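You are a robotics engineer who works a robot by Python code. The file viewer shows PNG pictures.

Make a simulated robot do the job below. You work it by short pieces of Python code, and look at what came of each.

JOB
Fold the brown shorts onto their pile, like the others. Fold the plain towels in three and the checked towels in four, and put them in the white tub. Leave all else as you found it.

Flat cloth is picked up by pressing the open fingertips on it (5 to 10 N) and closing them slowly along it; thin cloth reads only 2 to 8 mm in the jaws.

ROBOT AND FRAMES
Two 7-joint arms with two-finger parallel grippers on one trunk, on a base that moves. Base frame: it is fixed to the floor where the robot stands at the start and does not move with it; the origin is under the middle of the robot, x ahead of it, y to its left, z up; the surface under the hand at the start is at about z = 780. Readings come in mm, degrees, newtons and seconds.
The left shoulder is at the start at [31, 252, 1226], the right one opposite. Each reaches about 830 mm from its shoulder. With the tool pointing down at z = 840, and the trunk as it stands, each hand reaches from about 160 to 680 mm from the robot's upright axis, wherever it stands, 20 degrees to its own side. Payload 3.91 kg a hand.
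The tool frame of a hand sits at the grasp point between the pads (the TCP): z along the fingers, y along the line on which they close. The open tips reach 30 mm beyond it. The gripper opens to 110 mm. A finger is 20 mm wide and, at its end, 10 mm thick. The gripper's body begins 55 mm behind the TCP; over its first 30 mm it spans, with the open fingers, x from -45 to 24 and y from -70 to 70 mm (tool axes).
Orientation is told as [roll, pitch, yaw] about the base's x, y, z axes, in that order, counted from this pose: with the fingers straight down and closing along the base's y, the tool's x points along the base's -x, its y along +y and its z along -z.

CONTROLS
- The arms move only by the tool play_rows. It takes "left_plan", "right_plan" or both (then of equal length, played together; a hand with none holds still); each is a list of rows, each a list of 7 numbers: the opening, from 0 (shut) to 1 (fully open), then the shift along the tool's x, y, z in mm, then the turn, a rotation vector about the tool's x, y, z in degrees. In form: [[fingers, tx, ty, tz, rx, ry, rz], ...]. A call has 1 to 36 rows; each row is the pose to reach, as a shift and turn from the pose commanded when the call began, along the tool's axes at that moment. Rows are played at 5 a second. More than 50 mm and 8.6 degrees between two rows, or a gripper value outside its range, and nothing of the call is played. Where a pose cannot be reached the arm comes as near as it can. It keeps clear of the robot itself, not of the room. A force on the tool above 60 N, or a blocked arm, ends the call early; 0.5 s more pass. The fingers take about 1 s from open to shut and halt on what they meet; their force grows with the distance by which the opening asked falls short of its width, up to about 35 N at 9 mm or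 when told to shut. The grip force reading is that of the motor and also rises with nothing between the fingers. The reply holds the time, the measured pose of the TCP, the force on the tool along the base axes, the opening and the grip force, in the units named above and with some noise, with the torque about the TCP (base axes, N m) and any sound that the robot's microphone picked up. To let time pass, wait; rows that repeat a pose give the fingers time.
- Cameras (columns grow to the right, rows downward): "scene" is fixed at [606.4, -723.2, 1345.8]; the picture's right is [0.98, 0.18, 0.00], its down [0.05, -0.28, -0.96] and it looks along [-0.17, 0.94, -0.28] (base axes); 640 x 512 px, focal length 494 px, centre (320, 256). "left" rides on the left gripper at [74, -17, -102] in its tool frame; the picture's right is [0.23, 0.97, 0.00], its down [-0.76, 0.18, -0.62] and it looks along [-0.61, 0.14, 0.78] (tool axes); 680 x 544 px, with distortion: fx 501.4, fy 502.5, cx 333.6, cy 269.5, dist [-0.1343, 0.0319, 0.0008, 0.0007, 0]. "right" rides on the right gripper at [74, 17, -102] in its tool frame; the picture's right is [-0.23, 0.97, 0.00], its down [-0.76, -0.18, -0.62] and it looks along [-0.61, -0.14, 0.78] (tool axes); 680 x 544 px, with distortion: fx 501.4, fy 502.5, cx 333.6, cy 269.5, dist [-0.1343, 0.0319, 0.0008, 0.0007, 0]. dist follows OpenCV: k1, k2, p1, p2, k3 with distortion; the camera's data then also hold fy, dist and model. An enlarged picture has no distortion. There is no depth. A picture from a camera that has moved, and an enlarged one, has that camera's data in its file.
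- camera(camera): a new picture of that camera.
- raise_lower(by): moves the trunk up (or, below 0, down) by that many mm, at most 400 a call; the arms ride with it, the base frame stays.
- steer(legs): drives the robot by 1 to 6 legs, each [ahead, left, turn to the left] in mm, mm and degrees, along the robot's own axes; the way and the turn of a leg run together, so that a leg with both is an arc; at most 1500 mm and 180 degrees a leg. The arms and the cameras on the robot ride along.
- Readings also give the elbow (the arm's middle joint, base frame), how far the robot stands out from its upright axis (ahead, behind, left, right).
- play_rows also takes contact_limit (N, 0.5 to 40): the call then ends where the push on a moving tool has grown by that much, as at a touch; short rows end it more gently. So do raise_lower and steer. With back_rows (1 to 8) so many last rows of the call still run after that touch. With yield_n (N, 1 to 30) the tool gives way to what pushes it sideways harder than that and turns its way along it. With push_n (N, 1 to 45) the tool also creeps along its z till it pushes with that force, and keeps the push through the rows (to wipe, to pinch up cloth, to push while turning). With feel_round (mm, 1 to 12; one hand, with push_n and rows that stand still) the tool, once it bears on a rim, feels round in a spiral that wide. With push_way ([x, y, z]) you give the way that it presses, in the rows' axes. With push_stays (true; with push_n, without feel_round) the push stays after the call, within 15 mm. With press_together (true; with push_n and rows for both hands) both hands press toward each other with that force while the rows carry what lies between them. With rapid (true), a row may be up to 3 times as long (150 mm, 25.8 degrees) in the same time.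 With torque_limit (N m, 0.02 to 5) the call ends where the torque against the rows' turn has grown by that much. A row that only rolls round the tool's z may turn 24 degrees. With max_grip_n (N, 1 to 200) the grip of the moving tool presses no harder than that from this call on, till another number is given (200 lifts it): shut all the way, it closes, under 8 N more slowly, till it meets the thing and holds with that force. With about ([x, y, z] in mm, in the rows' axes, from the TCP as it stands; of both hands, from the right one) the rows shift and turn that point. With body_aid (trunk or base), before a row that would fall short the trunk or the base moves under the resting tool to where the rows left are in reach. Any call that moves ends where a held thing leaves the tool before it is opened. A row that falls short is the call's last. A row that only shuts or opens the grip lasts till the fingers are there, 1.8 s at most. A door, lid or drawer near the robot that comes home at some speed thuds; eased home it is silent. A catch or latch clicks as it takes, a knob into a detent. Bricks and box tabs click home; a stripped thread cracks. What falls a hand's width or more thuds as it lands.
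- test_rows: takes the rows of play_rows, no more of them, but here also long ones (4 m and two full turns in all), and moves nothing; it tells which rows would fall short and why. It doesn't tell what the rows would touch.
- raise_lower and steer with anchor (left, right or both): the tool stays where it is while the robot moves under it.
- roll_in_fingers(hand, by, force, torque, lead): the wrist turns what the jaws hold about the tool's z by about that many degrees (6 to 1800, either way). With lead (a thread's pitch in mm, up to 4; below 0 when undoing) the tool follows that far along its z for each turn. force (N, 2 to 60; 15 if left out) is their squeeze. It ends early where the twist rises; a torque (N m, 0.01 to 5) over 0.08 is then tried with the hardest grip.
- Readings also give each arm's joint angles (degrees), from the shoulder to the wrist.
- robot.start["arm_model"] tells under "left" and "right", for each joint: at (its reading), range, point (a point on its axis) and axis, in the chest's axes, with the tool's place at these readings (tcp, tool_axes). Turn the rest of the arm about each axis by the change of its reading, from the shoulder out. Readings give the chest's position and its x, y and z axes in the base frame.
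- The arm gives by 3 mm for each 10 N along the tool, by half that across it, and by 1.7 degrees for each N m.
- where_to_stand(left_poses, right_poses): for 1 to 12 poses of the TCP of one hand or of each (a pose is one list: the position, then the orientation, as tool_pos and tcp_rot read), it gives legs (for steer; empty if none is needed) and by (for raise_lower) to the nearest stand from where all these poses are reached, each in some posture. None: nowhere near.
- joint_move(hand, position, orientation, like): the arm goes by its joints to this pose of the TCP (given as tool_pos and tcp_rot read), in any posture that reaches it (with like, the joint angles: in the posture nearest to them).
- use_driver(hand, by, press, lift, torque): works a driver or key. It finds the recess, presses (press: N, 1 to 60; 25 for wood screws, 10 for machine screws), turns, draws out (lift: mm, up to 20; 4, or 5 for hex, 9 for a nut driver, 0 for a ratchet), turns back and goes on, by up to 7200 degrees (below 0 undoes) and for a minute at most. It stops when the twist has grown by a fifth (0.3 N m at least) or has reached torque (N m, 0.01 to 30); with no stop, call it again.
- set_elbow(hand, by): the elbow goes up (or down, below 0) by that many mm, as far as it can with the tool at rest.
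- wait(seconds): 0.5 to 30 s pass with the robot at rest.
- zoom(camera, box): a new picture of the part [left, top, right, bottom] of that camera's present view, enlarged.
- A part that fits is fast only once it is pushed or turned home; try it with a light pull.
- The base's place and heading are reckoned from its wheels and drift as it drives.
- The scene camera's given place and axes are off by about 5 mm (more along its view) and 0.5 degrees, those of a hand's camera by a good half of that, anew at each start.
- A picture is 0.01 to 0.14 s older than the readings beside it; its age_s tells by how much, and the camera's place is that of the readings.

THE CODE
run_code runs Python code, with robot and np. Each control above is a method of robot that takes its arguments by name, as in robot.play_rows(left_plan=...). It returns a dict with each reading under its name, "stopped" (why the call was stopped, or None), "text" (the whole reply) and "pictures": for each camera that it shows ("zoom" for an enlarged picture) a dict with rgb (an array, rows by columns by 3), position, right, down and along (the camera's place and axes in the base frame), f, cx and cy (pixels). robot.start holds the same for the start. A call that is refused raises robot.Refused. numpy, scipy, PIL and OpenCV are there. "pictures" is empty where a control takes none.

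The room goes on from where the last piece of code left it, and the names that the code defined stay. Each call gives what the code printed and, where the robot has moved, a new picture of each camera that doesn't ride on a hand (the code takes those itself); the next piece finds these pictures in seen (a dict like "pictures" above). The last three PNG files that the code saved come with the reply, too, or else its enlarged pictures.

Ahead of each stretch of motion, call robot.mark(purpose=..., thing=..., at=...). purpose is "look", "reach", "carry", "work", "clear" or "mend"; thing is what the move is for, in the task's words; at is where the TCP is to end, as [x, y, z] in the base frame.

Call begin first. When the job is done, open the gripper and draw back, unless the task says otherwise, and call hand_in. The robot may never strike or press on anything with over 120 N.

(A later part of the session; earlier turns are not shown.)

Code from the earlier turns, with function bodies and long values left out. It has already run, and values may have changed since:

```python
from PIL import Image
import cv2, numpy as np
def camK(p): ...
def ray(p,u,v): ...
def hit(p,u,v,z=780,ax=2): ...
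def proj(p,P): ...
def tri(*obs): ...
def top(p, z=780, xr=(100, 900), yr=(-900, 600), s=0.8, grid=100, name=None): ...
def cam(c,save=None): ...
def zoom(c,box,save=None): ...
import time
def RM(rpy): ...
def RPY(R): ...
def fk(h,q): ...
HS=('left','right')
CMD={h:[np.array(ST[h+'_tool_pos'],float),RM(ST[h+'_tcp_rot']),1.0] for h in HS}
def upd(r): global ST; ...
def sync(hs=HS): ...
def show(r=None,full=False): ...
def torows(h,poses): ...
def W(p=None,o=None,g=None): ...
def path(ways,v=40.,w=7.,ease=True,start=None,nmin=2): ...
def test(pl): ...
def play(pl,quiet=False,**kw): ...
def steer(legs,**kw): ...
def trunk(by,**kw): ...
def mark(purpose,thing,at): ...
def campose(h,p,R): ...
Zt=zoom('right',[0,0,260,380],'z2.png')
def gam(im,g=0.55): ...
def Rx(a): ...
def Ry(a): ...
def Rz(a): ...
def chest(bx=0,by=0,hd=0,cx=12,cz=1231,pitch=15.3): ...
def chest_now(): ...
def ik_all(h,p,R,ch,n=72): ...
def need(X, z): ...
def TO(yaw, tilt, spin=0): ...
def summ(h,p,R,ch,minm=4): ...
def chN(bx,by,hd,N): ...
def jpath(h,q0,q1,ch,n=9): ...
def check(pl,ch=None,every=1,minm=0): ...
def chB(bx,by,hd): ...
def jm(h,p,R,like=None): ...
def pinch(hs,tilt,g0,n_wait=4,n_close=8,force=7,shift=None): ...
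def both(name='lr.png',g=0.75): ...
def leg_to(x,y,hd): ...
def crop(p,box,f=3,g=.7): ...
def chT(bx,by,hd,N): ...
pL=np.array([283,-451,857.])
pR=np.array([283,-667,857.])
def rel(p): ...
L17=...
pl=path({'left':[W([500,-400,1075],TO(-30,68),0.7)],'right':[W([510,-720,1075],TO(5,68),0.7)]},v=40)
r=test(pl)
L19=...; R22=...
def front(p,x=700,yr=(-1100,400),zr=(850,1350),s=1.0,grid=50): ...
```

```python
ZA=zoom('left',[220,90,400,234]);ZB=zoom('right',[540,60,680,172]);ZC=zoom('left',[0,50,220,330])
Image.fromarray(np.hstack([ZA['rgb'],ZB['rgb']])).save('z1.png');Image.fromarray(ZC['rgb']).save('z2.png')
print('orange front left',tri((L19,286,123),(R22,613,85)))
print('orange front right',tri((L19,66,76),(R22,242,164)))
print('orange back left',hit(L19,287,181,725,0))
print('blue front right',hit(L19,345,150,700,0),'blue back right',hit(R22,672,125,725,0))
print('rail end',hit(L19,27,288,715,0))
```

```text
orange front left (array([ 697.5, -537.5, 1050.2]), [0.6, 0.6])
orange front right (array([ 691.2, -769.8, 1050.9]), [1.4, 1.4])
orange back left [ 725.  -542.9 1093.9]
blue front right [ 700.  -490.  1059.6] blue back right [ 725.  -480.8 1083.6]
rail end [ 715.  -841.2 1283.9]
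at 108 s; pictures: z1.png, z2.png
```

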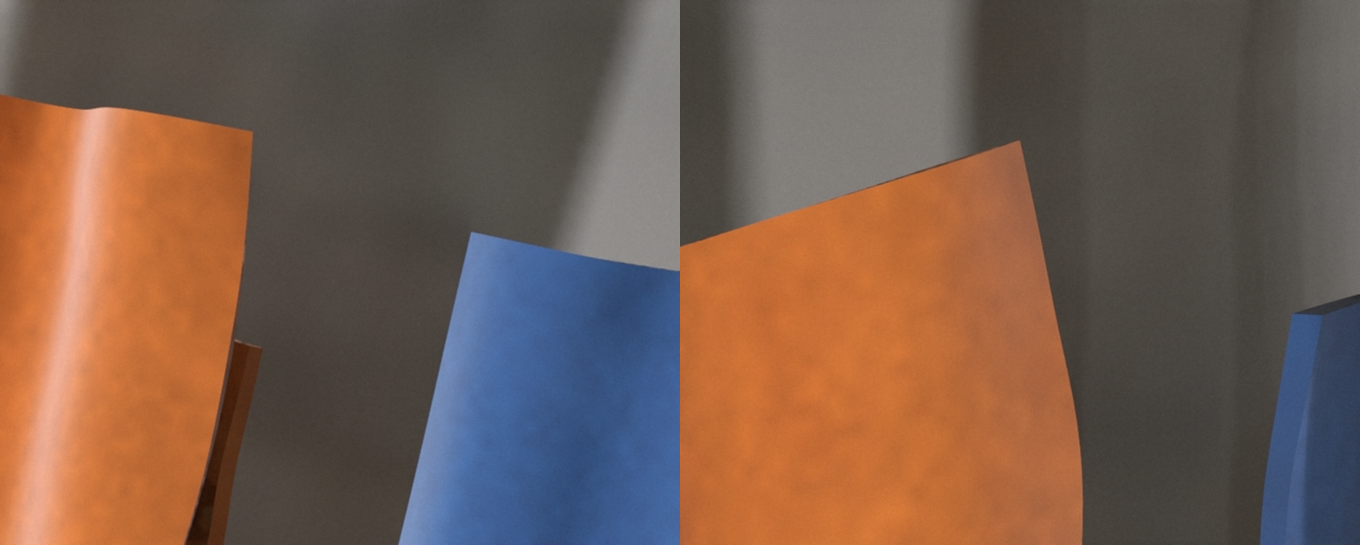

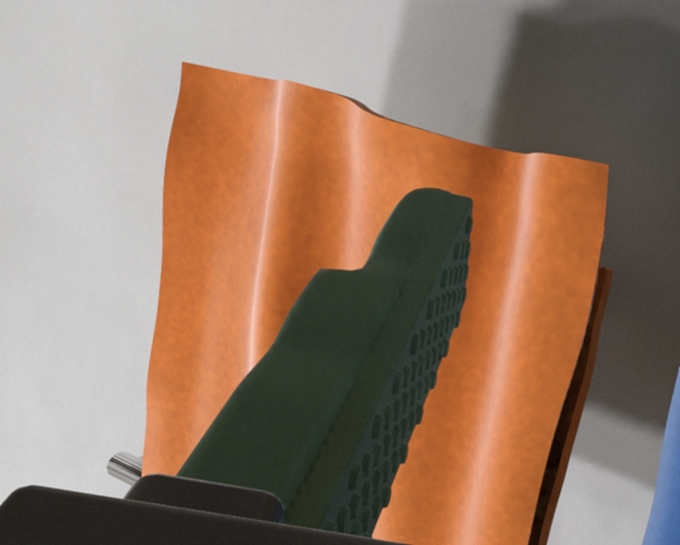

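```python
S=cam('scene');Zs=zoom('scene',[460,380,560,512]);Image.fromarray(Zs['rgb']).save('z1.png')
print([hit(S,487,415,x,0).round() for x in(685,695,705)])
def HZ(h,th=48,phi=0):
    s=-1 if h=='left' else 1
    return Ry(np.radians(phi))@TO(s*th,90)
def tcp(tip,R): return np.array(tip,float)-30*R[:,2]
RL=HZ('left');RR=HZ('right')
tL=np.array([698,-257,1066.]);tR=np.array([702,-468,1067.])
pl=path({'left':[W(tcp(tL,RL)-85*RL[:,2],RL,0.48)],'right':[W(tcp(tR,RR)-85*RR[:,2],RR,0.48)]},v=38)
check(pl,every=3);r=test(pl)
if 'every row' in r['text']:
    mark('reach','blue towel',tcp(tR,RR))
    play(pl);L20,R23=both(g=0.9)
```

```text
[array([ 685., -311., 1078.]), array([ 695., -259., 1044.]), array([ 705., -206., 1010.])]
left outermost elbow y / joint margin: 11/32 117/30 192/36 209/42
right outermost elbow y / joint margin: -847/22 -843/30 -821/44 -805/52
TEST 9 rows: every row is in reach
stopped: None
L [620.5, -171.4, 1065.8] [-26.2, -89.8, -22.0] F [0.9, -0.8, -1.9] w 52.4 g 0.1 q [103, 46, -78, 102, 11, -8, 69] el [296, 207, 1058]
R [625.9, -552.2, 1063.9] [-17.5, -89.7, 65.7] F [0.4, 0.1, -0.5] w 53.0 g 0.0 q [81, 60, -47, 92, 141, -26, -67] el [209, -791, 1021]
t 110.5 base [-18.2, -263.0, 0.0] chest [32.0, -261.9, 1128.5] pitch 28.3 out [700.0, 300.0, 540.0, 600.0] trunk [-384.0, 131.0]
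at 111 s; pictures: scene, z1.png, lr.png
```

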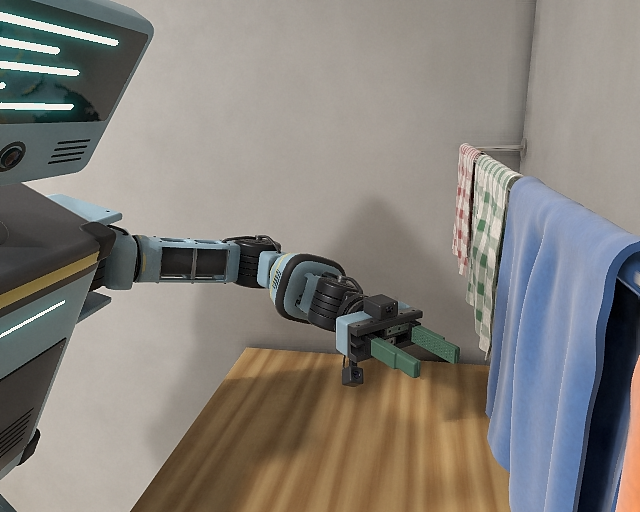

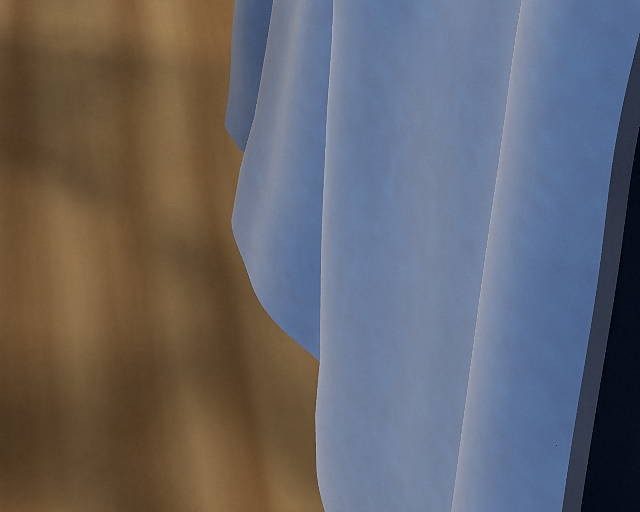

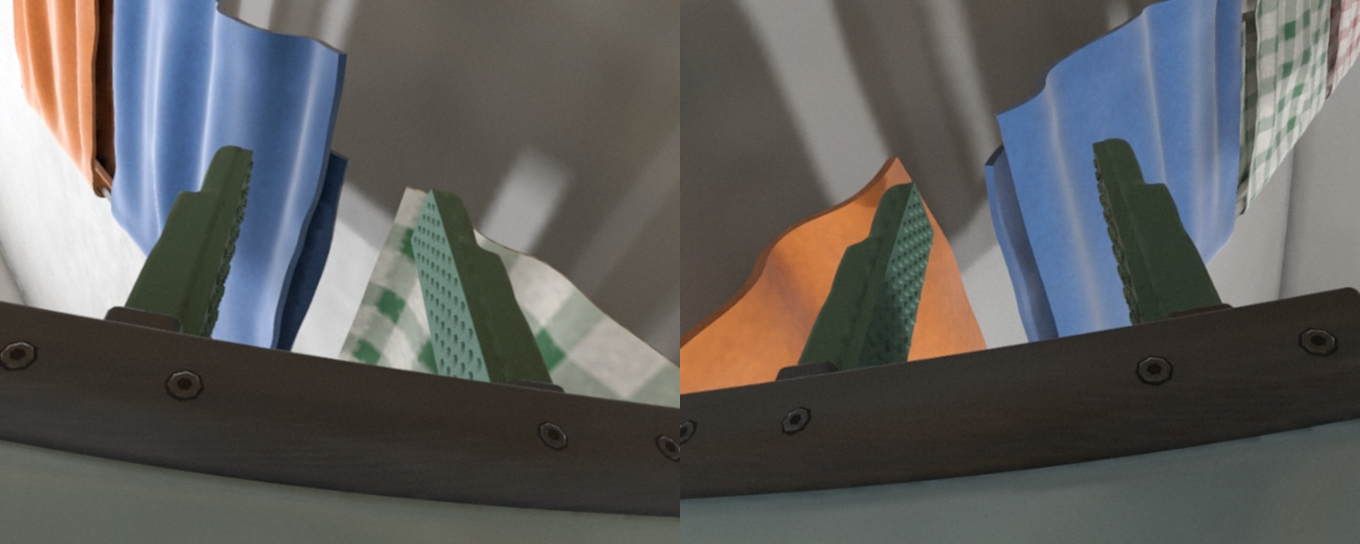

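```python
print('blue front left',tri((L20,340,54),(Zs,225,127)))
print('blue front right',tri((R23,320,115),(L19,345,150)))
print('blue back right',tri((R23,306,166),(R22,672,125)))
print('orange front left',tri((R23,213,157),(L19,286,123)))
print('blue back left',[hit(L20,346,158,x,0).round() for x in (715,725,735)])
print('green front right',tri((L20,407,188),(S,487,359)),[hit(L20,407,188,x,0).round() for x in (695,705,715)])
print('blue top left/right',hit(S,530,177,715,0),hit(S,640,238,715,0),hit(L20,112,205,712,0),hit(R23,556,232,712,0))
```

```text
blue front left (array([ 693.8, -256.6, 1046.6]), [0.9, 0.9])
blue front right (array([ 692. , -487.2, 1060.8]), [1.6, 1.6])
blue back right (array([ 695.5, -500. , 1080.1]), [0.9, 0.9])
orange front left (array([ 695. , -537.1, 1053. ]), [2.4, 2.4])
blue back left [array([ 715., -256., 1100.]), array([ 725., -264., 1106.]), array([ 735., -273., 1112.])]
green front right (array([ 698.1, -206.2, 1082.7]), [1.5, 1.5]) [array([ 695., -204., 1082.]), array([ 705., -210., 1088.]), array([ 715., -216., 1094.])]
blue top left/right [ 715.  -231.  1285.2] [ 715.  -470.6 1286.9] [ 712.  -552.  1307.4] [ 712.  -184.7 1327.9]
at 111 s; pictures: none, as the robot has not moved
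```

```python
tL=np.array([698,-280,1056.]);tR=np.array([696,-464,1069.])
pl=path({'left':[W(tcp(tL,RL)-45*RL[:,2],RL,0.48),W(tcp(tL,RL))],'right':[W(tcp(tR,RR)-45*RR[:,2],RR,0.48),W(tcp(tR,RR))]},v=22)
play(pl,quiet=True)
L21,R24=both(g=0.9)
```

```text
at 112 s; pictures: scene, lr.png
```

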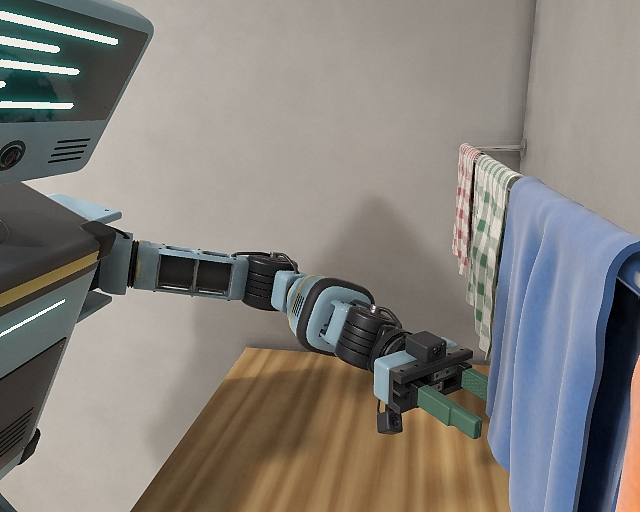

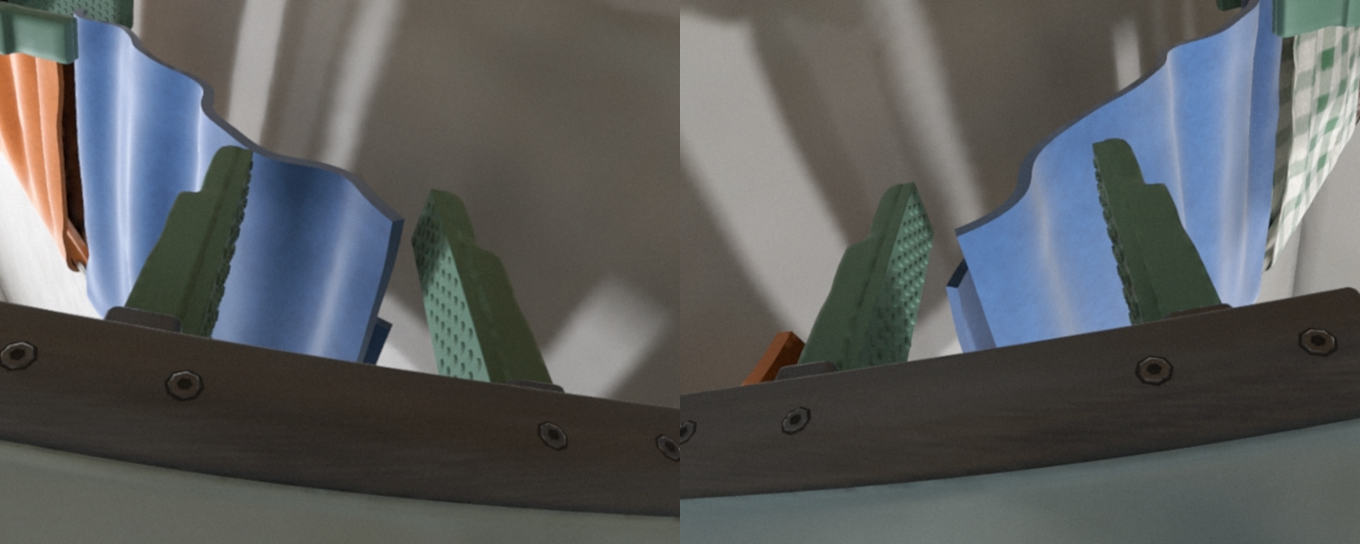

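```python
for nm,X,t,R in[('L',tri((L21,393,221),(L20,340,54)),tL,RL),('R',tri((R24,278,232),(R23,320,115)),tR,RR),('Rback',tri((R24,268,287),(R23,306,166)),tR,RR),('Lback',tri((L21,391,322),(L20,348,158)),tL,RL)]:
    print(nm,X,'in tool axes from tip',R.T@(X[0]-t))
```

```text
L (array([ 687.5, -250. , 1045.2]), [0.1, 0.1]) in tool axes from tip [ 10.8  12.3 -29.3]
R (array([ 690.3, -489.8, 1060.8]), [0.8, 0.8]) in tool axes from tip [  8.2 -13.1 -23. ]
Rback (array([ 707.6, -489.7, 1087. ]), [0.4, 0.4]) in tool axes from tip [-18.  -25.8 -11.3]
Lback (array([ 715.4, -254.7, 1098.9]), [0.2, 0.2]) in tool axes from tip [-42.9  29.9  -7.2]
at 112 s; pictures: none, as the robot has not moved
```

```python
def hold(g,n=3,hs=HS): return {h:[(CMD[h][0],CMD[h][1],CMD[h][2]+(g-CMD[h][2])*min(1,(i+1)/max(1,n-1))) for i in range(n)] for h in hs}
play(hold(0,4))
def pair(wps,g=0):
    # wps: (x,yc,z,spacing,th,phi) of the fingertips
    out={'left':[],'right':[]}
    for x,yc,z,sp,th,phi in wps:
        for h,s in(('left',1),('right',-1)):
            R=HZ(h,th,phi);out[h].append(W(tcp([x,yc+s*sp/2,z],R),R,g))
    return out
pl=path(pair([(620,-368,1075,188,48,-5),(500,-345,1170,192,48,15),(400,-310,1280,194,48,35),(370,-285,1310,194,48,40),(372,-265,1300,194,48,42)]),v=32)
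check(pl,every=3);r=test(pl)
```

```text
stopped: None
L [677.0, -257.8, 1055.3] [-149.2, -89.9, 101.0] F [0.9, -0.9, -2.1] w 3.1 g 35.4 q [103, 28, -78, 84, 10, -7, 66] el [350, 118, 1046]
R [676.6, -485.1, 1065.6] [-21.6, -89.8, 69.7] F [0.3, 0.2, -0.2] w 3.4 g 15.0 q [90, 48, -56, 84, 134, -22, -62] el [269, -747, 1024]
t 123.2 base [-18.1, -263.0, 0.0] chest [31.9, -261.9, 1129.5] pitch 28.2 out [730.0, 300.0, 450.0, 560.0] trunk [-384.0, 131.0]
left outermost elbow y / joint margin: 128/52 170/36 202/20 222/13 235/15 254/20 262/19
right outermost elbow y / joint margin: -769/56 -805/37 -826/20 -829/14 -819/16 -794/20 -789/19
TEST 17 rows: every row is in reach
at 123 s; pictures: scene
```

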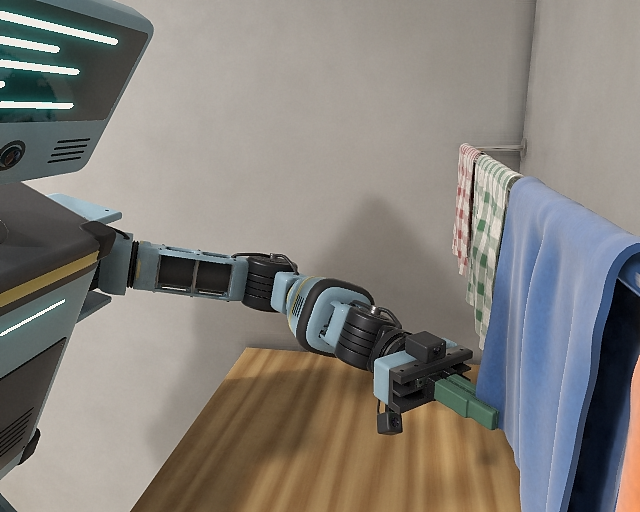

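```python
mark('carry','blue towel',pl['right'][-1][0])
play(pl);L22,R25=both(g=0.9)
```

```text
!! off right 4.6 0.3
stopped: None
L [356.3, -145.0, 1312.7] [-48.3, -48.1, 0.0] F [0.6, -0.2, -1.8] w 3.1 g 34.8 q [146, 56, -60, 125, 108, -63, 63] el [227, 252, 1227]
R [358.6, -381.8, 1309.9] [47.6, -47.9, 0.4] F [0.4, 0.5, -0.5] w 3.4 g 15.0 q [125, 44, -34, 125, 99, -81, 67] el [293, -736, 1175]
t 128.0 base [-18.2, -263.0, 0.0] chest [32.2, -262.0, 1128.8] pitch 28.3 out [400.0, 300.0, 590.0, 550.0] trunk [-384.0, 131.0]
at 129 s; pictures: scene, lr.png
```

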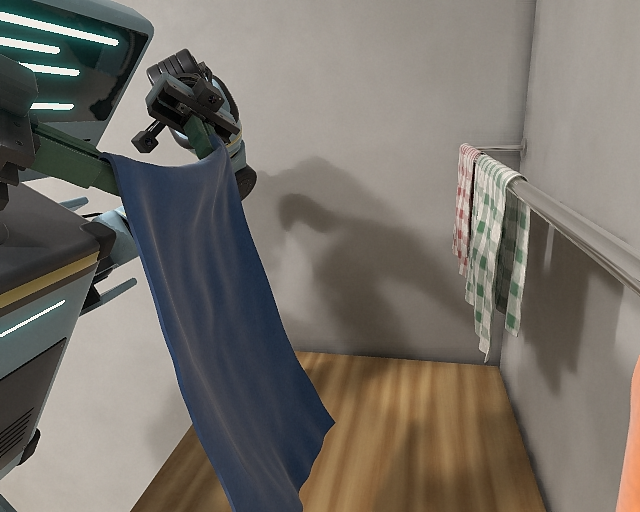

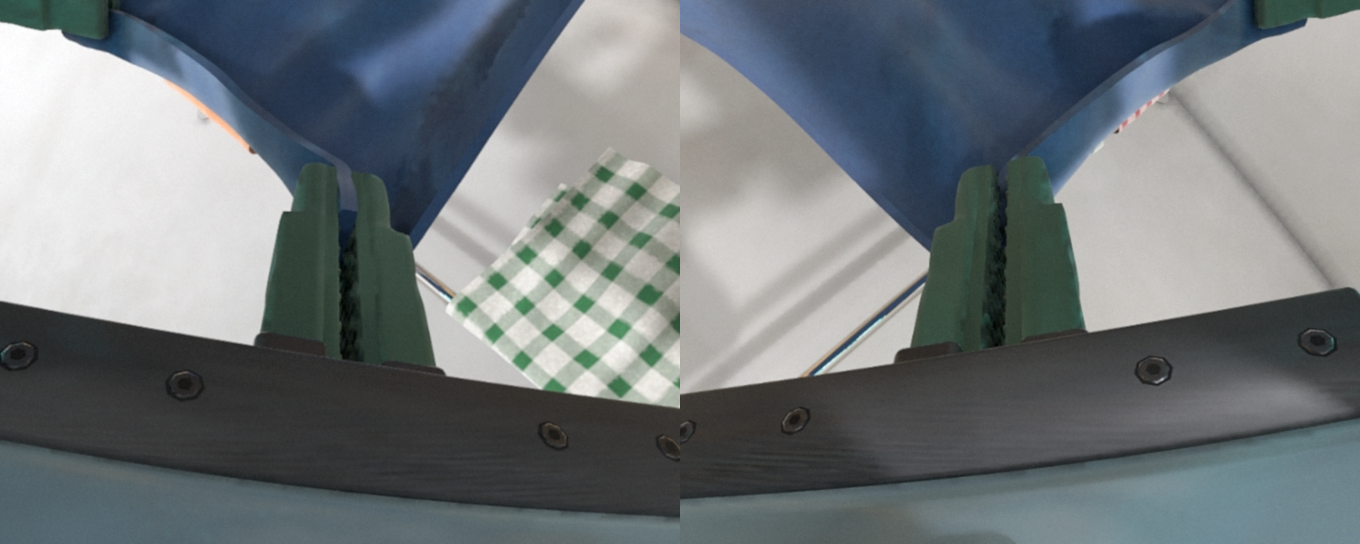

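```python
S=cam('scene','s.png')
print(hit(S,335,423,-142,1),hit(S,220,137,-150,1),hit(S,105,153,-378,1))
```

```text
[ 519.7 -142.   931.4] [ 378.8 -150.  1314.3] [ 376.5 -378.  1314.2]
at 133 s; pictures: s.png
```

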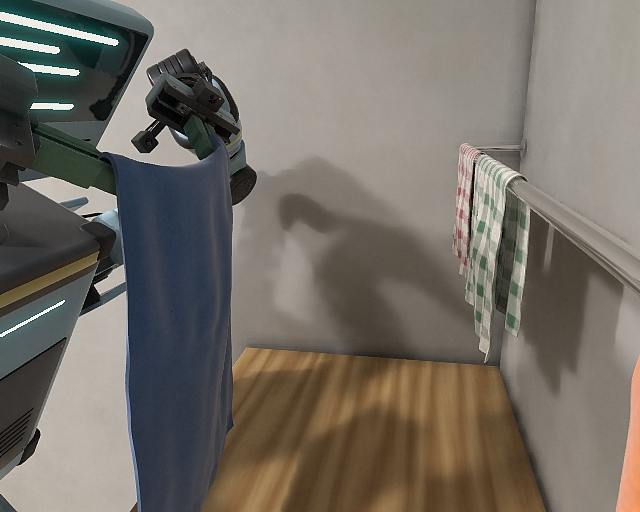

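```python
ims=[]
for i in range(6):
    S=cam('scene');ims.append(S['rgb'][100:512,90:330]);time.sleep(0.15)
Image.fromarray(np.hstack(ims)).save('s.png')
```

```text
at 134 s; pictures: s.png
```

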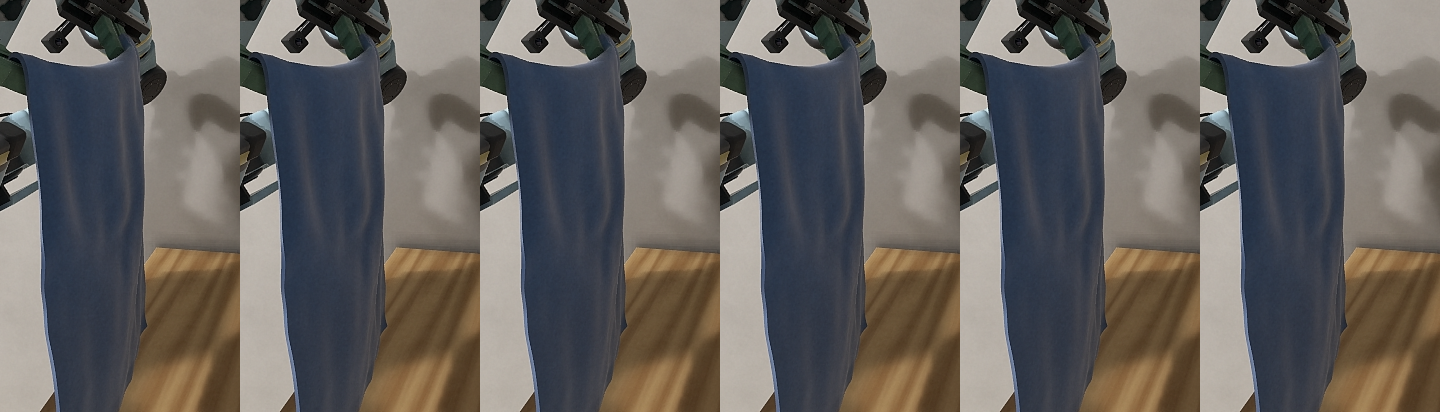

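```python
r=robot.wait(seconds=1.5);upd(r)
ims=[]
for i in range(5):
    S=cam('scene');ims.append(S['rgb'][100:512,90:330]);time.sleep(0.1)
Image.fromarray(np.hstack(ims)).save('s.png');print(r['clock'],r.get('left_mean force'),r.get('right_mean force'))
```

```text
135.8 [0.98, -0.28, -1.97] [0.29, 0.38, -0.22]
at 136 s; pictures: scene, s.png
```

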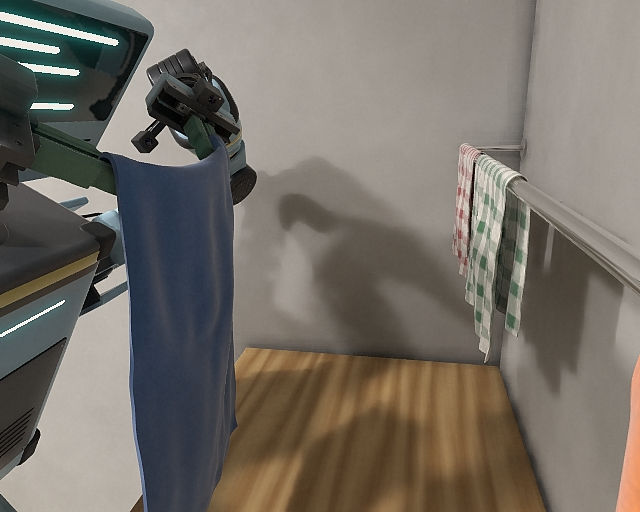

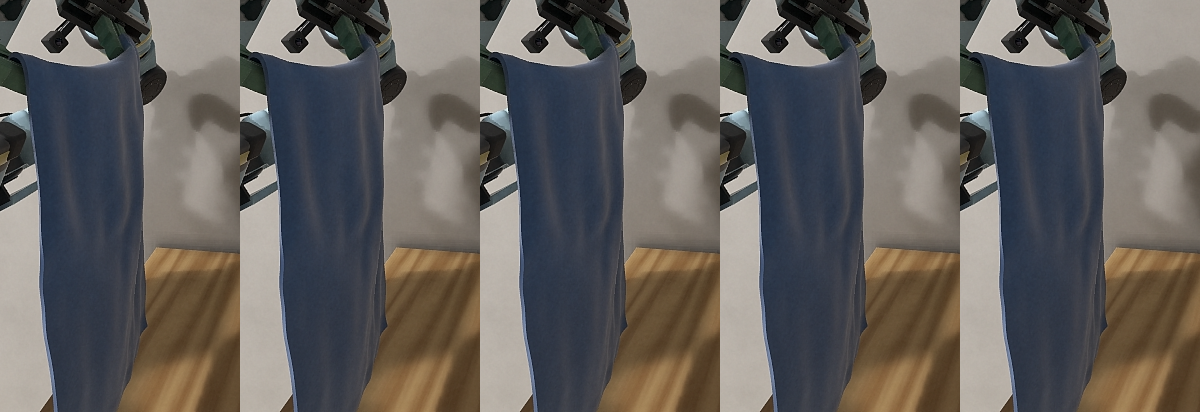

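```python
for y in(-135,-145,-160): print(hit(S,237,427,y,1))
print(tri((L22,613,148),(S,487,360)),tri((L22,562,184),(S,518,335)))
pl=path(pair([(352,-252,1215,194,48,45),(356,-245,1185,194,48,46),(420,-245,1162,195,48,50),(540,-245,1050,196,48,56),(655,-245,935,196,48,60)]),v=26)
check(pl,every=3);r=test(pl)
```

```text
[ 374.  -135.   901.1]
[ 378.  -145.   908.6]
[ 383.9 -160.   920. ]
(array([ 700.5, -194.2, 1073.2]), [0.5, 0.5]) (array([ 725.2, -217.3, 1118.2]), [0.5, 0.5])
left outermost elbow y / joint margin: 265/17 286/6 289/7 275/18 261/27 240/38 211/53 182/60 182/60
right outermost elbow y / joint margin: -790/17 -800/6 -795/7 -781/17 -767/26 -747/38 -717/53 -688/57 -688/57
TEST 22 rows: every row is in reach
at 136 s; pictures: scene
```

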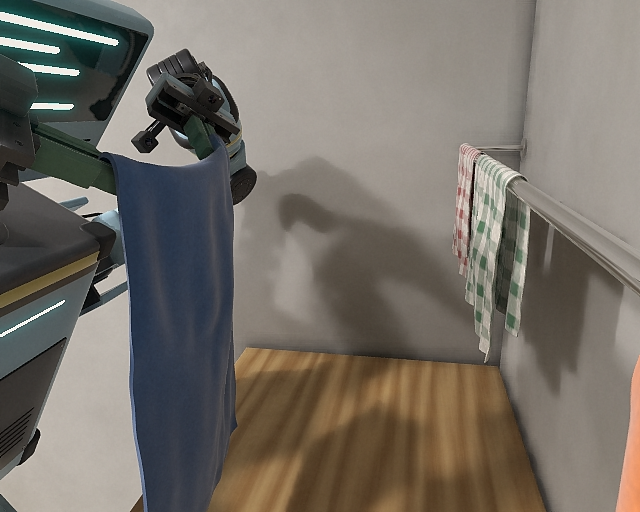

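```python
pl=path(pair([(355,-256,1215,194,48,45),(358,-253,1180,194,48,46),(422,-252,1156,195,48,50),(540,-252,1045,196,48,56),(652,-252,928,196,48,62)]),v=26)
r=test(pl)
if 'every row' in r['text']:
    mark('work','blue towel',[525,-372,815])
    play(pl);L23,R26=both(g=0.9)
    Zs=zoom('scene',[180,380,480,512]);Image.fromarray(gam(Zs['rgb'],.8)).save('z1.png')
```

```text
TEST 22 rows: every row is in reach
stopped: None
L [641.8, -132.2, 945.1] [-48.1, -28.0, 0.0] F [1.0, -0.5, -1.7] w 2.7 g 34.5 q [103, 38, -76, 78, 111, -47, 12] el [321, 174, 1054]
R [642.1, -372.7, 945.8] [48.3, -28.2, 0.0] F [0.0, 0.5, 0.0] w 3.1 g 14.8 q [89, 30, -51, 78, 90, -60, 17] el [320, -663, 991]
t 140.6 base [-18.2, -263.0, 0.0] chest [32.2, -261.8, 1128.6] pitch 28.3 out [690.0, 300.0, 510.0, 480.0] trunk [-384.0, 131.0]
at 141 s; pictures: scene, lr.png, z1.png
```

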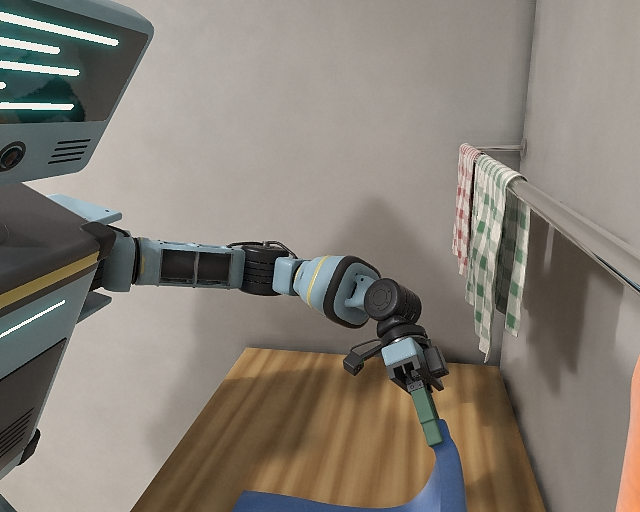

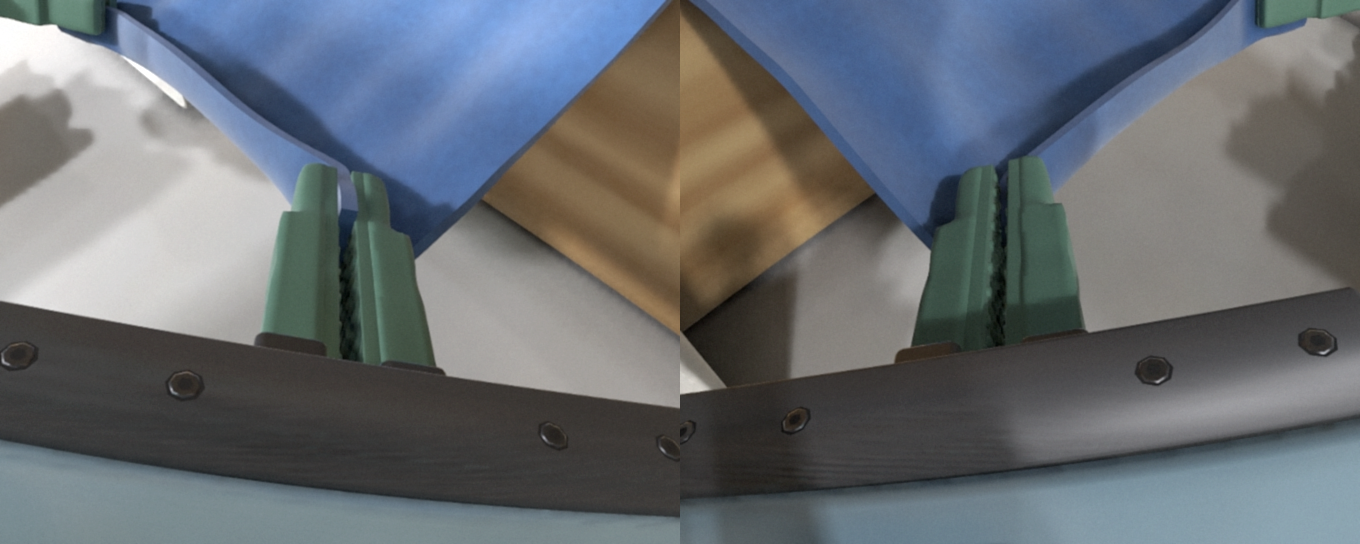

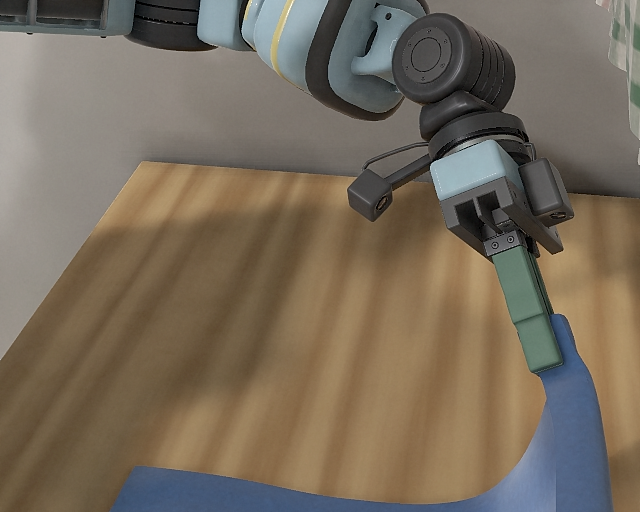

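```python
B=hit(Zs,135,466,785);print('B',B,hit(Zs,112,511,785),hit(Zs,400,502,785))
pts=[B,hit(Zs,250,481,785),hit(Zs,400,502,785)]+[hit(Zs,u,v,-140,1) for u,v in[(470,498),(505,480),(530,445),(545,400),(560,350),(562,316)]]
pts=np.array(pts);print(pts);print('len',np.linalg.norm(np.diff(pts[:,[0,2]],axis=0),axis=1).sum())
print('tip in scene',hit(Zs,547,372,-158,1))
```

```text
B [ 376.7 -130.4  785. ] [ 374.9 -173.   785. ] [ 567.3 -129.2  785. ]
[[ 376.7 -130.4  785. ]
 [ 461.3 -129.3  785. ]
 [ 567.3 -129.2  785. ]
 [ 614.3 -140.   806.5]
 [ 636.2 -140.   824.8]
 [ 650.5 -140.   854.8]
 [ 657.6 -140.   890.4]
 [ 664.3 -140.   928.5]
 [ 663.8 -140.   953. ]]
len 403.62343697392055
tip in scene [ 655.9 -158.   924.8]
at 141 s; pictures: none, as the robot has not moved
```

```python
def pair2(wps,g=0):
    # (x,yL,yR,z,(thL,phL),(thR,phR))
    out={'left':[],'right':[]}
    for x,yl,yr,z,ol,orr in wps:
        for h,y,o in(('left',yl,ol),('right',yr,orr)):
            R=HZ(h,*o);out[h].append(W(tcp([x,y,z],R),R,g))
    return out
BODY=np.array([[x,y,z] for x in(-45,-10,24) for y in(-70,-35,0,35,70) for z in(-55,-85)]+[[x,y,-130] for x in(-45,45) for y in(-50,0,50)]+[[74+a,b,-102+c] for a in(-20,20) for b in(-35,35) for c in(-20,20)]+[[x,y,30] for x in(-10,10) for y in(-12,12)],float)
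OBS={'tub':([556,-778,700],[808,-441,884]),'pile':([245,-735,700],[522,-408,832])}
def clear(pl,obs=None):
    for h,o in pl.items():
        res={}
        for i,(p,R,g) in enumerate(o):
            P=p+BODY@R.T
            for k,(lo,hi) in (obs or OBS).items():
                d=np.linalg.norm(np.maximum(0,np.maximum(np.array(lo)-P,P-np.array(hi))),axis=1).min()
                if k not in res or d<res[k][0]: res[k]=(round(float(d)),i)
            z=P[:-4,2].min()
            if 'bodyz' not in res or z<res['bodyz'][0]: res['bodyz']=(round(float(z)),i)
        print(h,'clearance',res)
pl=path(pair2([(640,-154,-350,890,(42,70),(25,68)),(600,-155,-351,848,(38,78),(14,72)),(551,-155,-351,799,(35,85),(12,75))]),v=18)
clear(pl);r=test(pl)
if 'every row' in r['text']:
    play(pl);L24,R27=both(g=0.9)
```

```text
left clearance {'tub': (276, 8), 'pile': (244, 12), 'bodyz': (826, 12)}
right clearance {'tub': (4, 12), 'pile': (27, 12), 'bodyz': (859, 12)}
TEST 13 rows: every row is in reach
stopped: None
L [547.8, -138.4, 822.6] [-35.2, -4.9, -0.2] F [0.2, -1.3, -1.2] w 2.7 g 35.3 q [101, 39, -89, 87, 102, -52, 36] el [314, 178, 1039]
R [543.3, -358.0, 827.2] [12.2, -14.9, -0.2] F [0.2, 1.3, -0.4] w 3.1 g 14.3 q [91, 30, -72, 96, 60, -78, 60] el [324, -654, 989]
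t 144.5 base [-18.1, -263.0, 0.0] chest [32.4, -261.9, 1128.5] pitch 28.3 out [610.0, 300.0, 510.0, 460.0] trunk [-384.0, 131.0]
at 144 s; pictures: scene, lr.png
```

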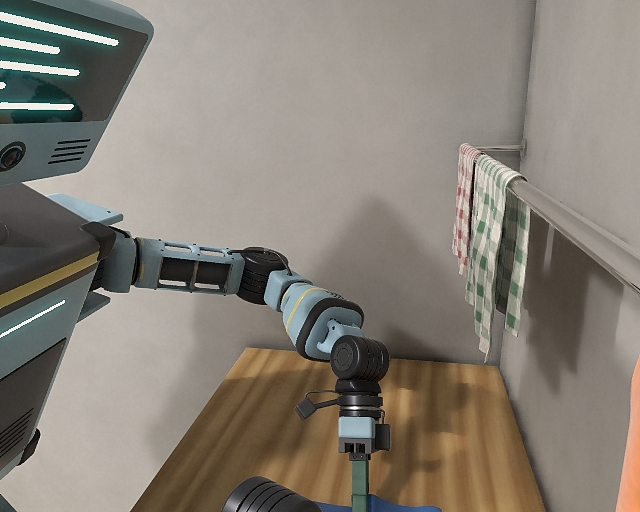

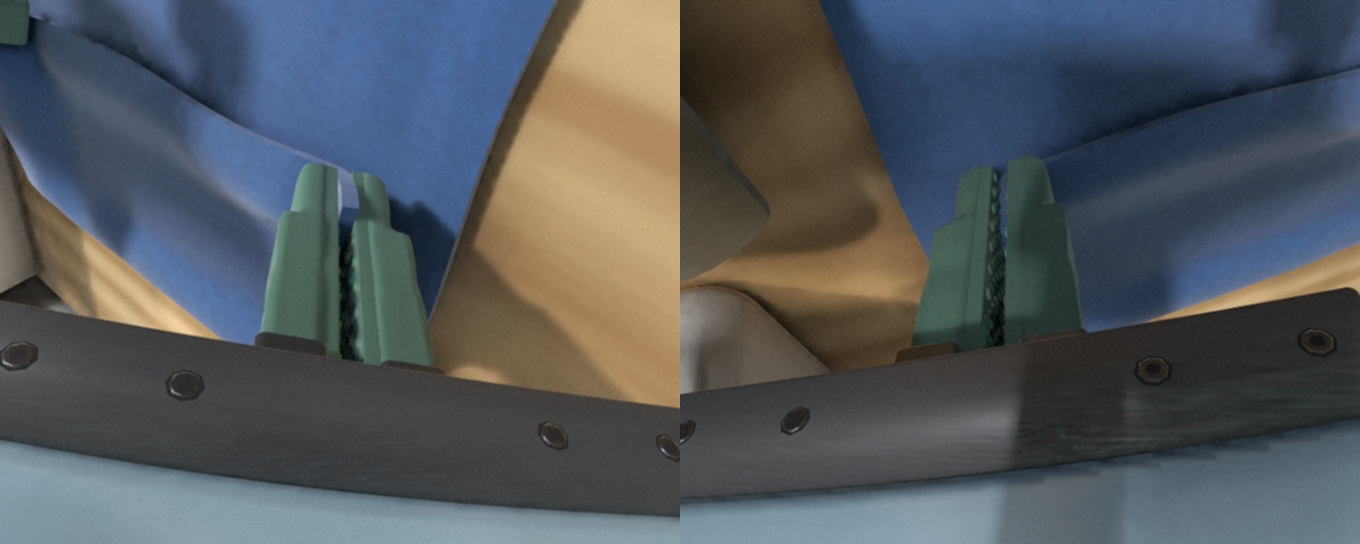

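```python
mark('clear','blue towel',[345,-330,930])
pL,RLc,_=CMD['left'];pR,RRc,_=CMD['right']
pl=path({'left':[W(pL+[0,-2,5],None,0.2),W(pL+[0,25,25],None,0.22),W(pL+[-30,35,85],None,0.3)],
         'right':[W(pR+[-1,2,3],None,0.2),W(pR+[-6,2,25],None,0.22),W(pR+[-40,8,85],None,0.3)]},v=20,ease=False)
pl_b=path({'left':[W([400,-120,935],TO(-88,12),0.4)],'right':[W([400,-365,935],TO(88,12),0.4)]},v=38,start={h:pl[h][-1] for h in HS})
al={h:pl[h]+pl_b[h] for h in HS};clear(al);r=test(al)
if 'every row' in r['text']:
    play(al);L25,R28=both(g=0.9)
    Image.fromarray(np.hstack([top(p,z=787,xr=(320,720),yr=(-420,-80),s=1.8,grid=50) for p in(L25,R28)])).save('t.png')
```

```text
left clearance {'tub': (275, 0), 'pile': (243, 0), 'bodyz': (833, 0)}
right clearance {'tub': (6, 0), 'pile': (31, 0), 'bodyz': (863, 0)}
TEST 21 rows: every row is in reach
stopped: None
L [399.4, -119.8, 934.6] [0.1, -12.0, -88.3] F [1.5, -1.2, -1.2] w 43.5 g 0.1 q [118, 47, -90, 124, 92, -78, -12] el [299, 212, 1120]
R [400.5, -365.4, 935.1] [0.1, -11.9, 87.8] F [0.2, 0.4, -0.4] w 43.2 g 0.1 q [102, 38, -72, 121, 85, -92, -7] el [321, -695, 1052]
t 149.3 base [-18.1, -263.0, 0.0] chest [31.9, -261.8, 1129.9] pitch 28.2 out [480.0, 300.0, 540.0, 500.0] trunk [-384.0, 131.0]
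at 149 s; pictures: scene, lr.png, t.png
```

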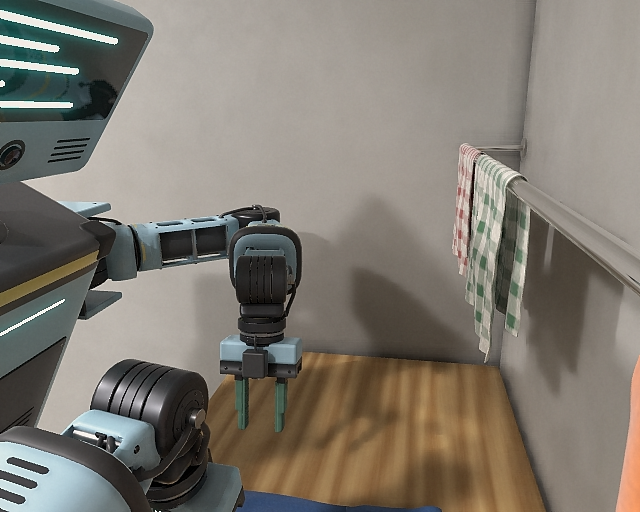

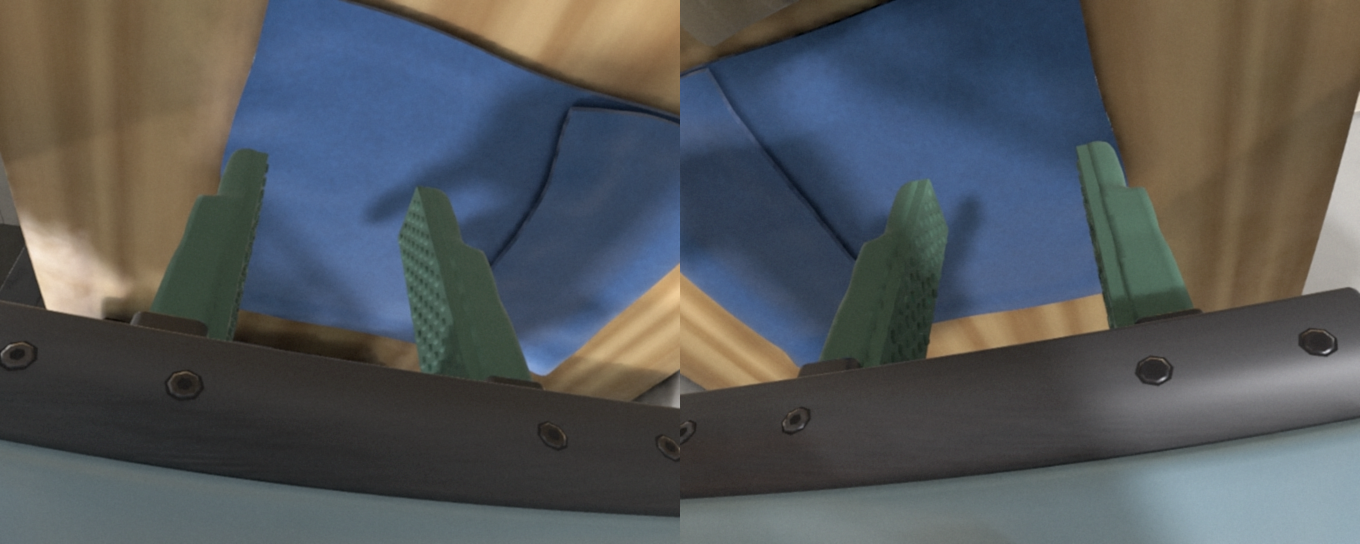

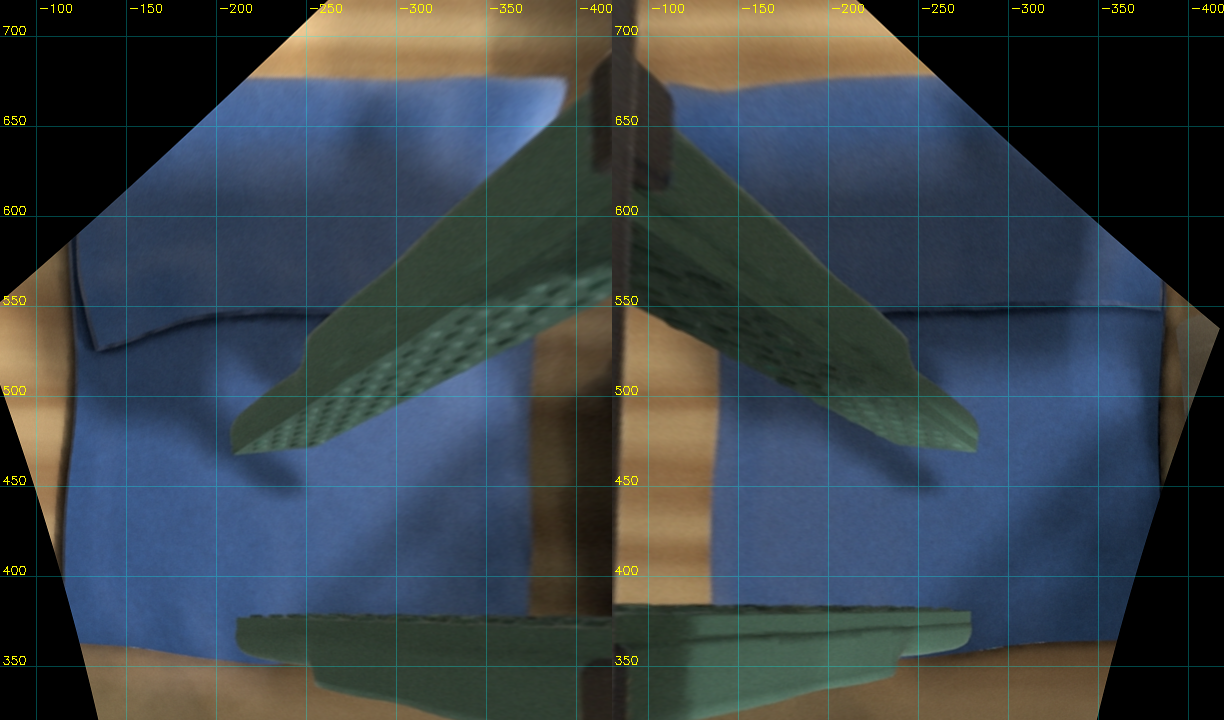

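```python
mark('reach','blue towel',[391,-335,815])
steer([[50,0,0]])
pl=path({'left':[W([394,-160,865],TO(-90,14),0.4),W([390,-166,824],TO(-90,14),0.4)],'right':[W([395,-345,865],TO(90,14),0.4),W([392,-340,824],TO(90,14),0.4)]},v=30)
clear(pl);r=test(pl)
if 'every row' in r['text']:
    play(pl,quiet=True)
    mark('work','blue towel',[614,-340,830])
    pinch(['left','right'],14,0.4,n_wait=3,n_close=8,shift={'left':[16,0,0],'right':[16,0,0]})
    L26,R29=both(g=0.9)
```

```text
stopped: None
L [450.0, -119.8, 934.1] [0.0, -12.0, -88.2] F [1.6, -1.1, -1.2] w 43.5 g 0.0 q [118, 47, -90, 124, 92, -78, -12] el [349, 212, 1120]
R [450.8, -365.2, 935.6] [0.2, -12.0, 87.7] F [0.4, 0.2, -0.3] w 43.2 g 0.0 q [102, 38, -72, 121, 85, -92, -7] el [371, -695, 1052]
t 150.6 base [32.5, -261.3, 0.1] chest [82.7, -262.0, 1129.9] pitch 28.2 out [480.0, 300.0, 540.0, 500.0] trunk [-385.0, 130.0]
left clearance {'tub': (263, 6), 'pile': (219, 6), 'bodyz': (872, 6)}
right clearance {'tub': (111, 6), 'pile': (49, 6), 'bodyz': (872, 6)}
TEST 7 rows: every row is in reach
stopped: None
L [404.1, -166.2, 812.0] [-0.1, -14.2, -90.1] F [-1.2, -1.4, 6.7] w 6.1 g 4.5 q [104, 40, -99, 125, 71, -68, -3] el [364, 182, 1049]
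R [405.2, -340.0, 814.9] [-0.2, -13.8, 90.4] F [-2.0, 0.6, 7.0] w 7.1 g 4.8 q [88, 36, -81, 124, 66, -82, -6] el [348, -688, 983]
t 154.9 base [32.7, -261.3, 0.1] chest [80.5, -261.8, 1130.3] pitch 28.1 out [430.0, 300.0, 510.0, 490.0] trunk [-385.0, 130.0]
at 155 s; pictures: scene, lr.png
```

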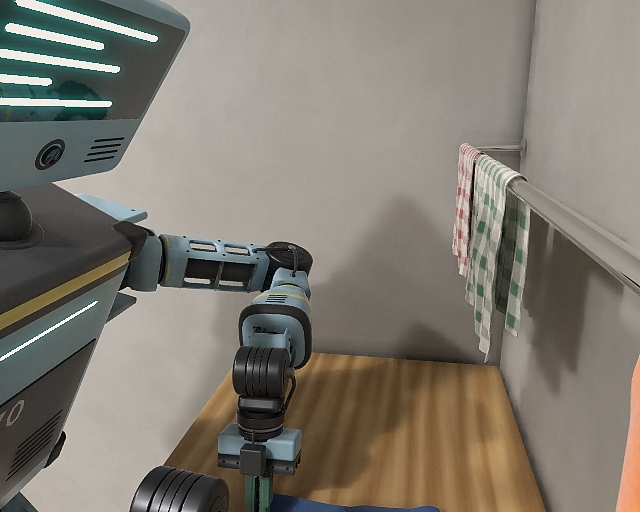

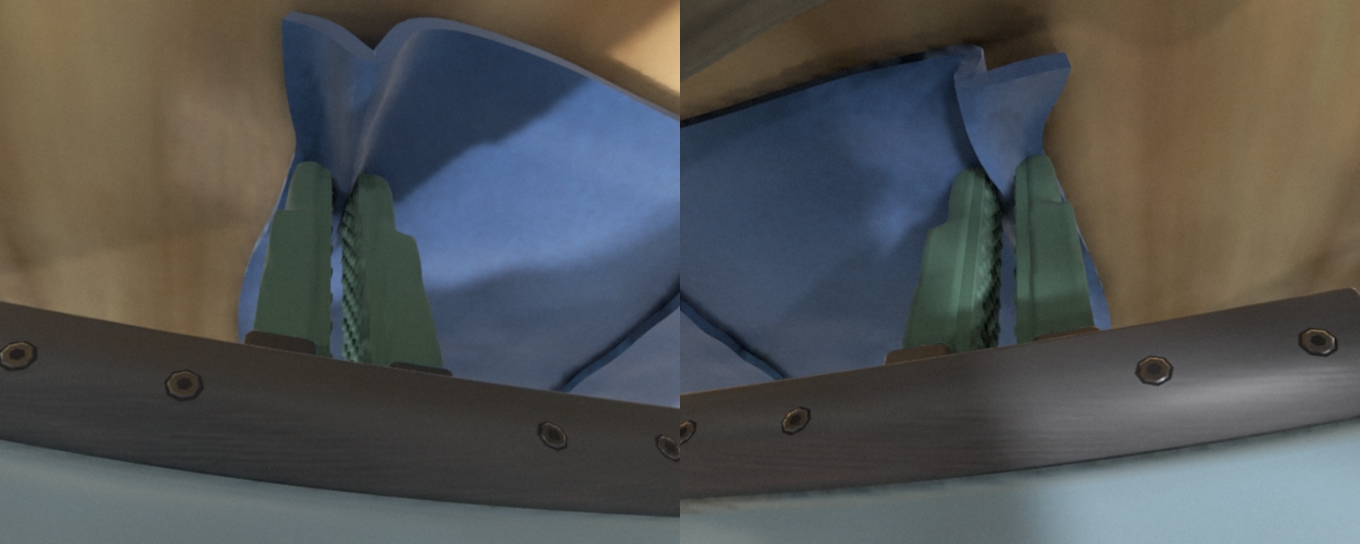

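```python
def pairx(wps,yl,yr,tilt=14):
    # closing along x; wps: (x_tip,z_tip,lean about y,grip)
    out={'left':[],'right':[]}
    for x,z,ln,g in wps:
        for h,y,yaw in(('left',yl,-90),('right',yr,90)):
            R=Ry(np.radians(ln))@TO(yaw,tilt);out[h].append(W(tcp([x,y,z],R),R,g))
    return out
yl,yr=-173.5,-332.7
pl=path(pairx([(412,803,0,0),(455,848,0,0),(515,878,4,0),(580,848,12,0),(618,806,20,0)],yl,yr),v=20)
clear(pl);check(pl,every=3);r=test(pl)
if 'every row' in r['text']:
    play(pl);L27,R30=both(g=0.9)
    Zs=zoom('scene',[300,420,480,512]);Image.fromarray(gam(Zs['rgb'],.8)).save('z1.png')
```

```text
left clearance {'tub': (244, 15), 'pile': (218, 0), 'bodyz': (854, 16)}
right clearance {'tub': (0, 15), 'pile': (46, 0), 'bodyz': (854, 16)}
left outermost elbow y / joint margin: 183/19 180/22 169/31 144/45 101/40 40/35 27/33
right outermost elbow y / joint margin: -691/20 -688/23 -678/33 -654/44 -611/39 -548/33 -535/31
TEST 17 rows: every row is in reach
stopped: None
L [629.3, -165.6, 830.4] [-20.4, -13.1, -85.1] F [1.3, -1.6, -0.9] w 3.7 g 35.5 q [106, 11, -88, 45, 104, -90, -55] el [425, 26, 1053]
R [630.4, -341.4, 830.8] [20.6, -13.3, 84.9] F [-0.3, 1.4, 0.7] w 3.7 g 34.0 q [101, 8, -72, 42, 90, -96, -54] el [420, -529, 1031]
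t 158.9 base [32.7, -261.3, 0.1] chest [81.4, -261.9, 1130.5] pitch 28.1 out [720.0, 300.0, 360.0, 340.0] trunk [-385.0, 130.0]
at 159 s; pictures: scene, lr.png, z1.png
```

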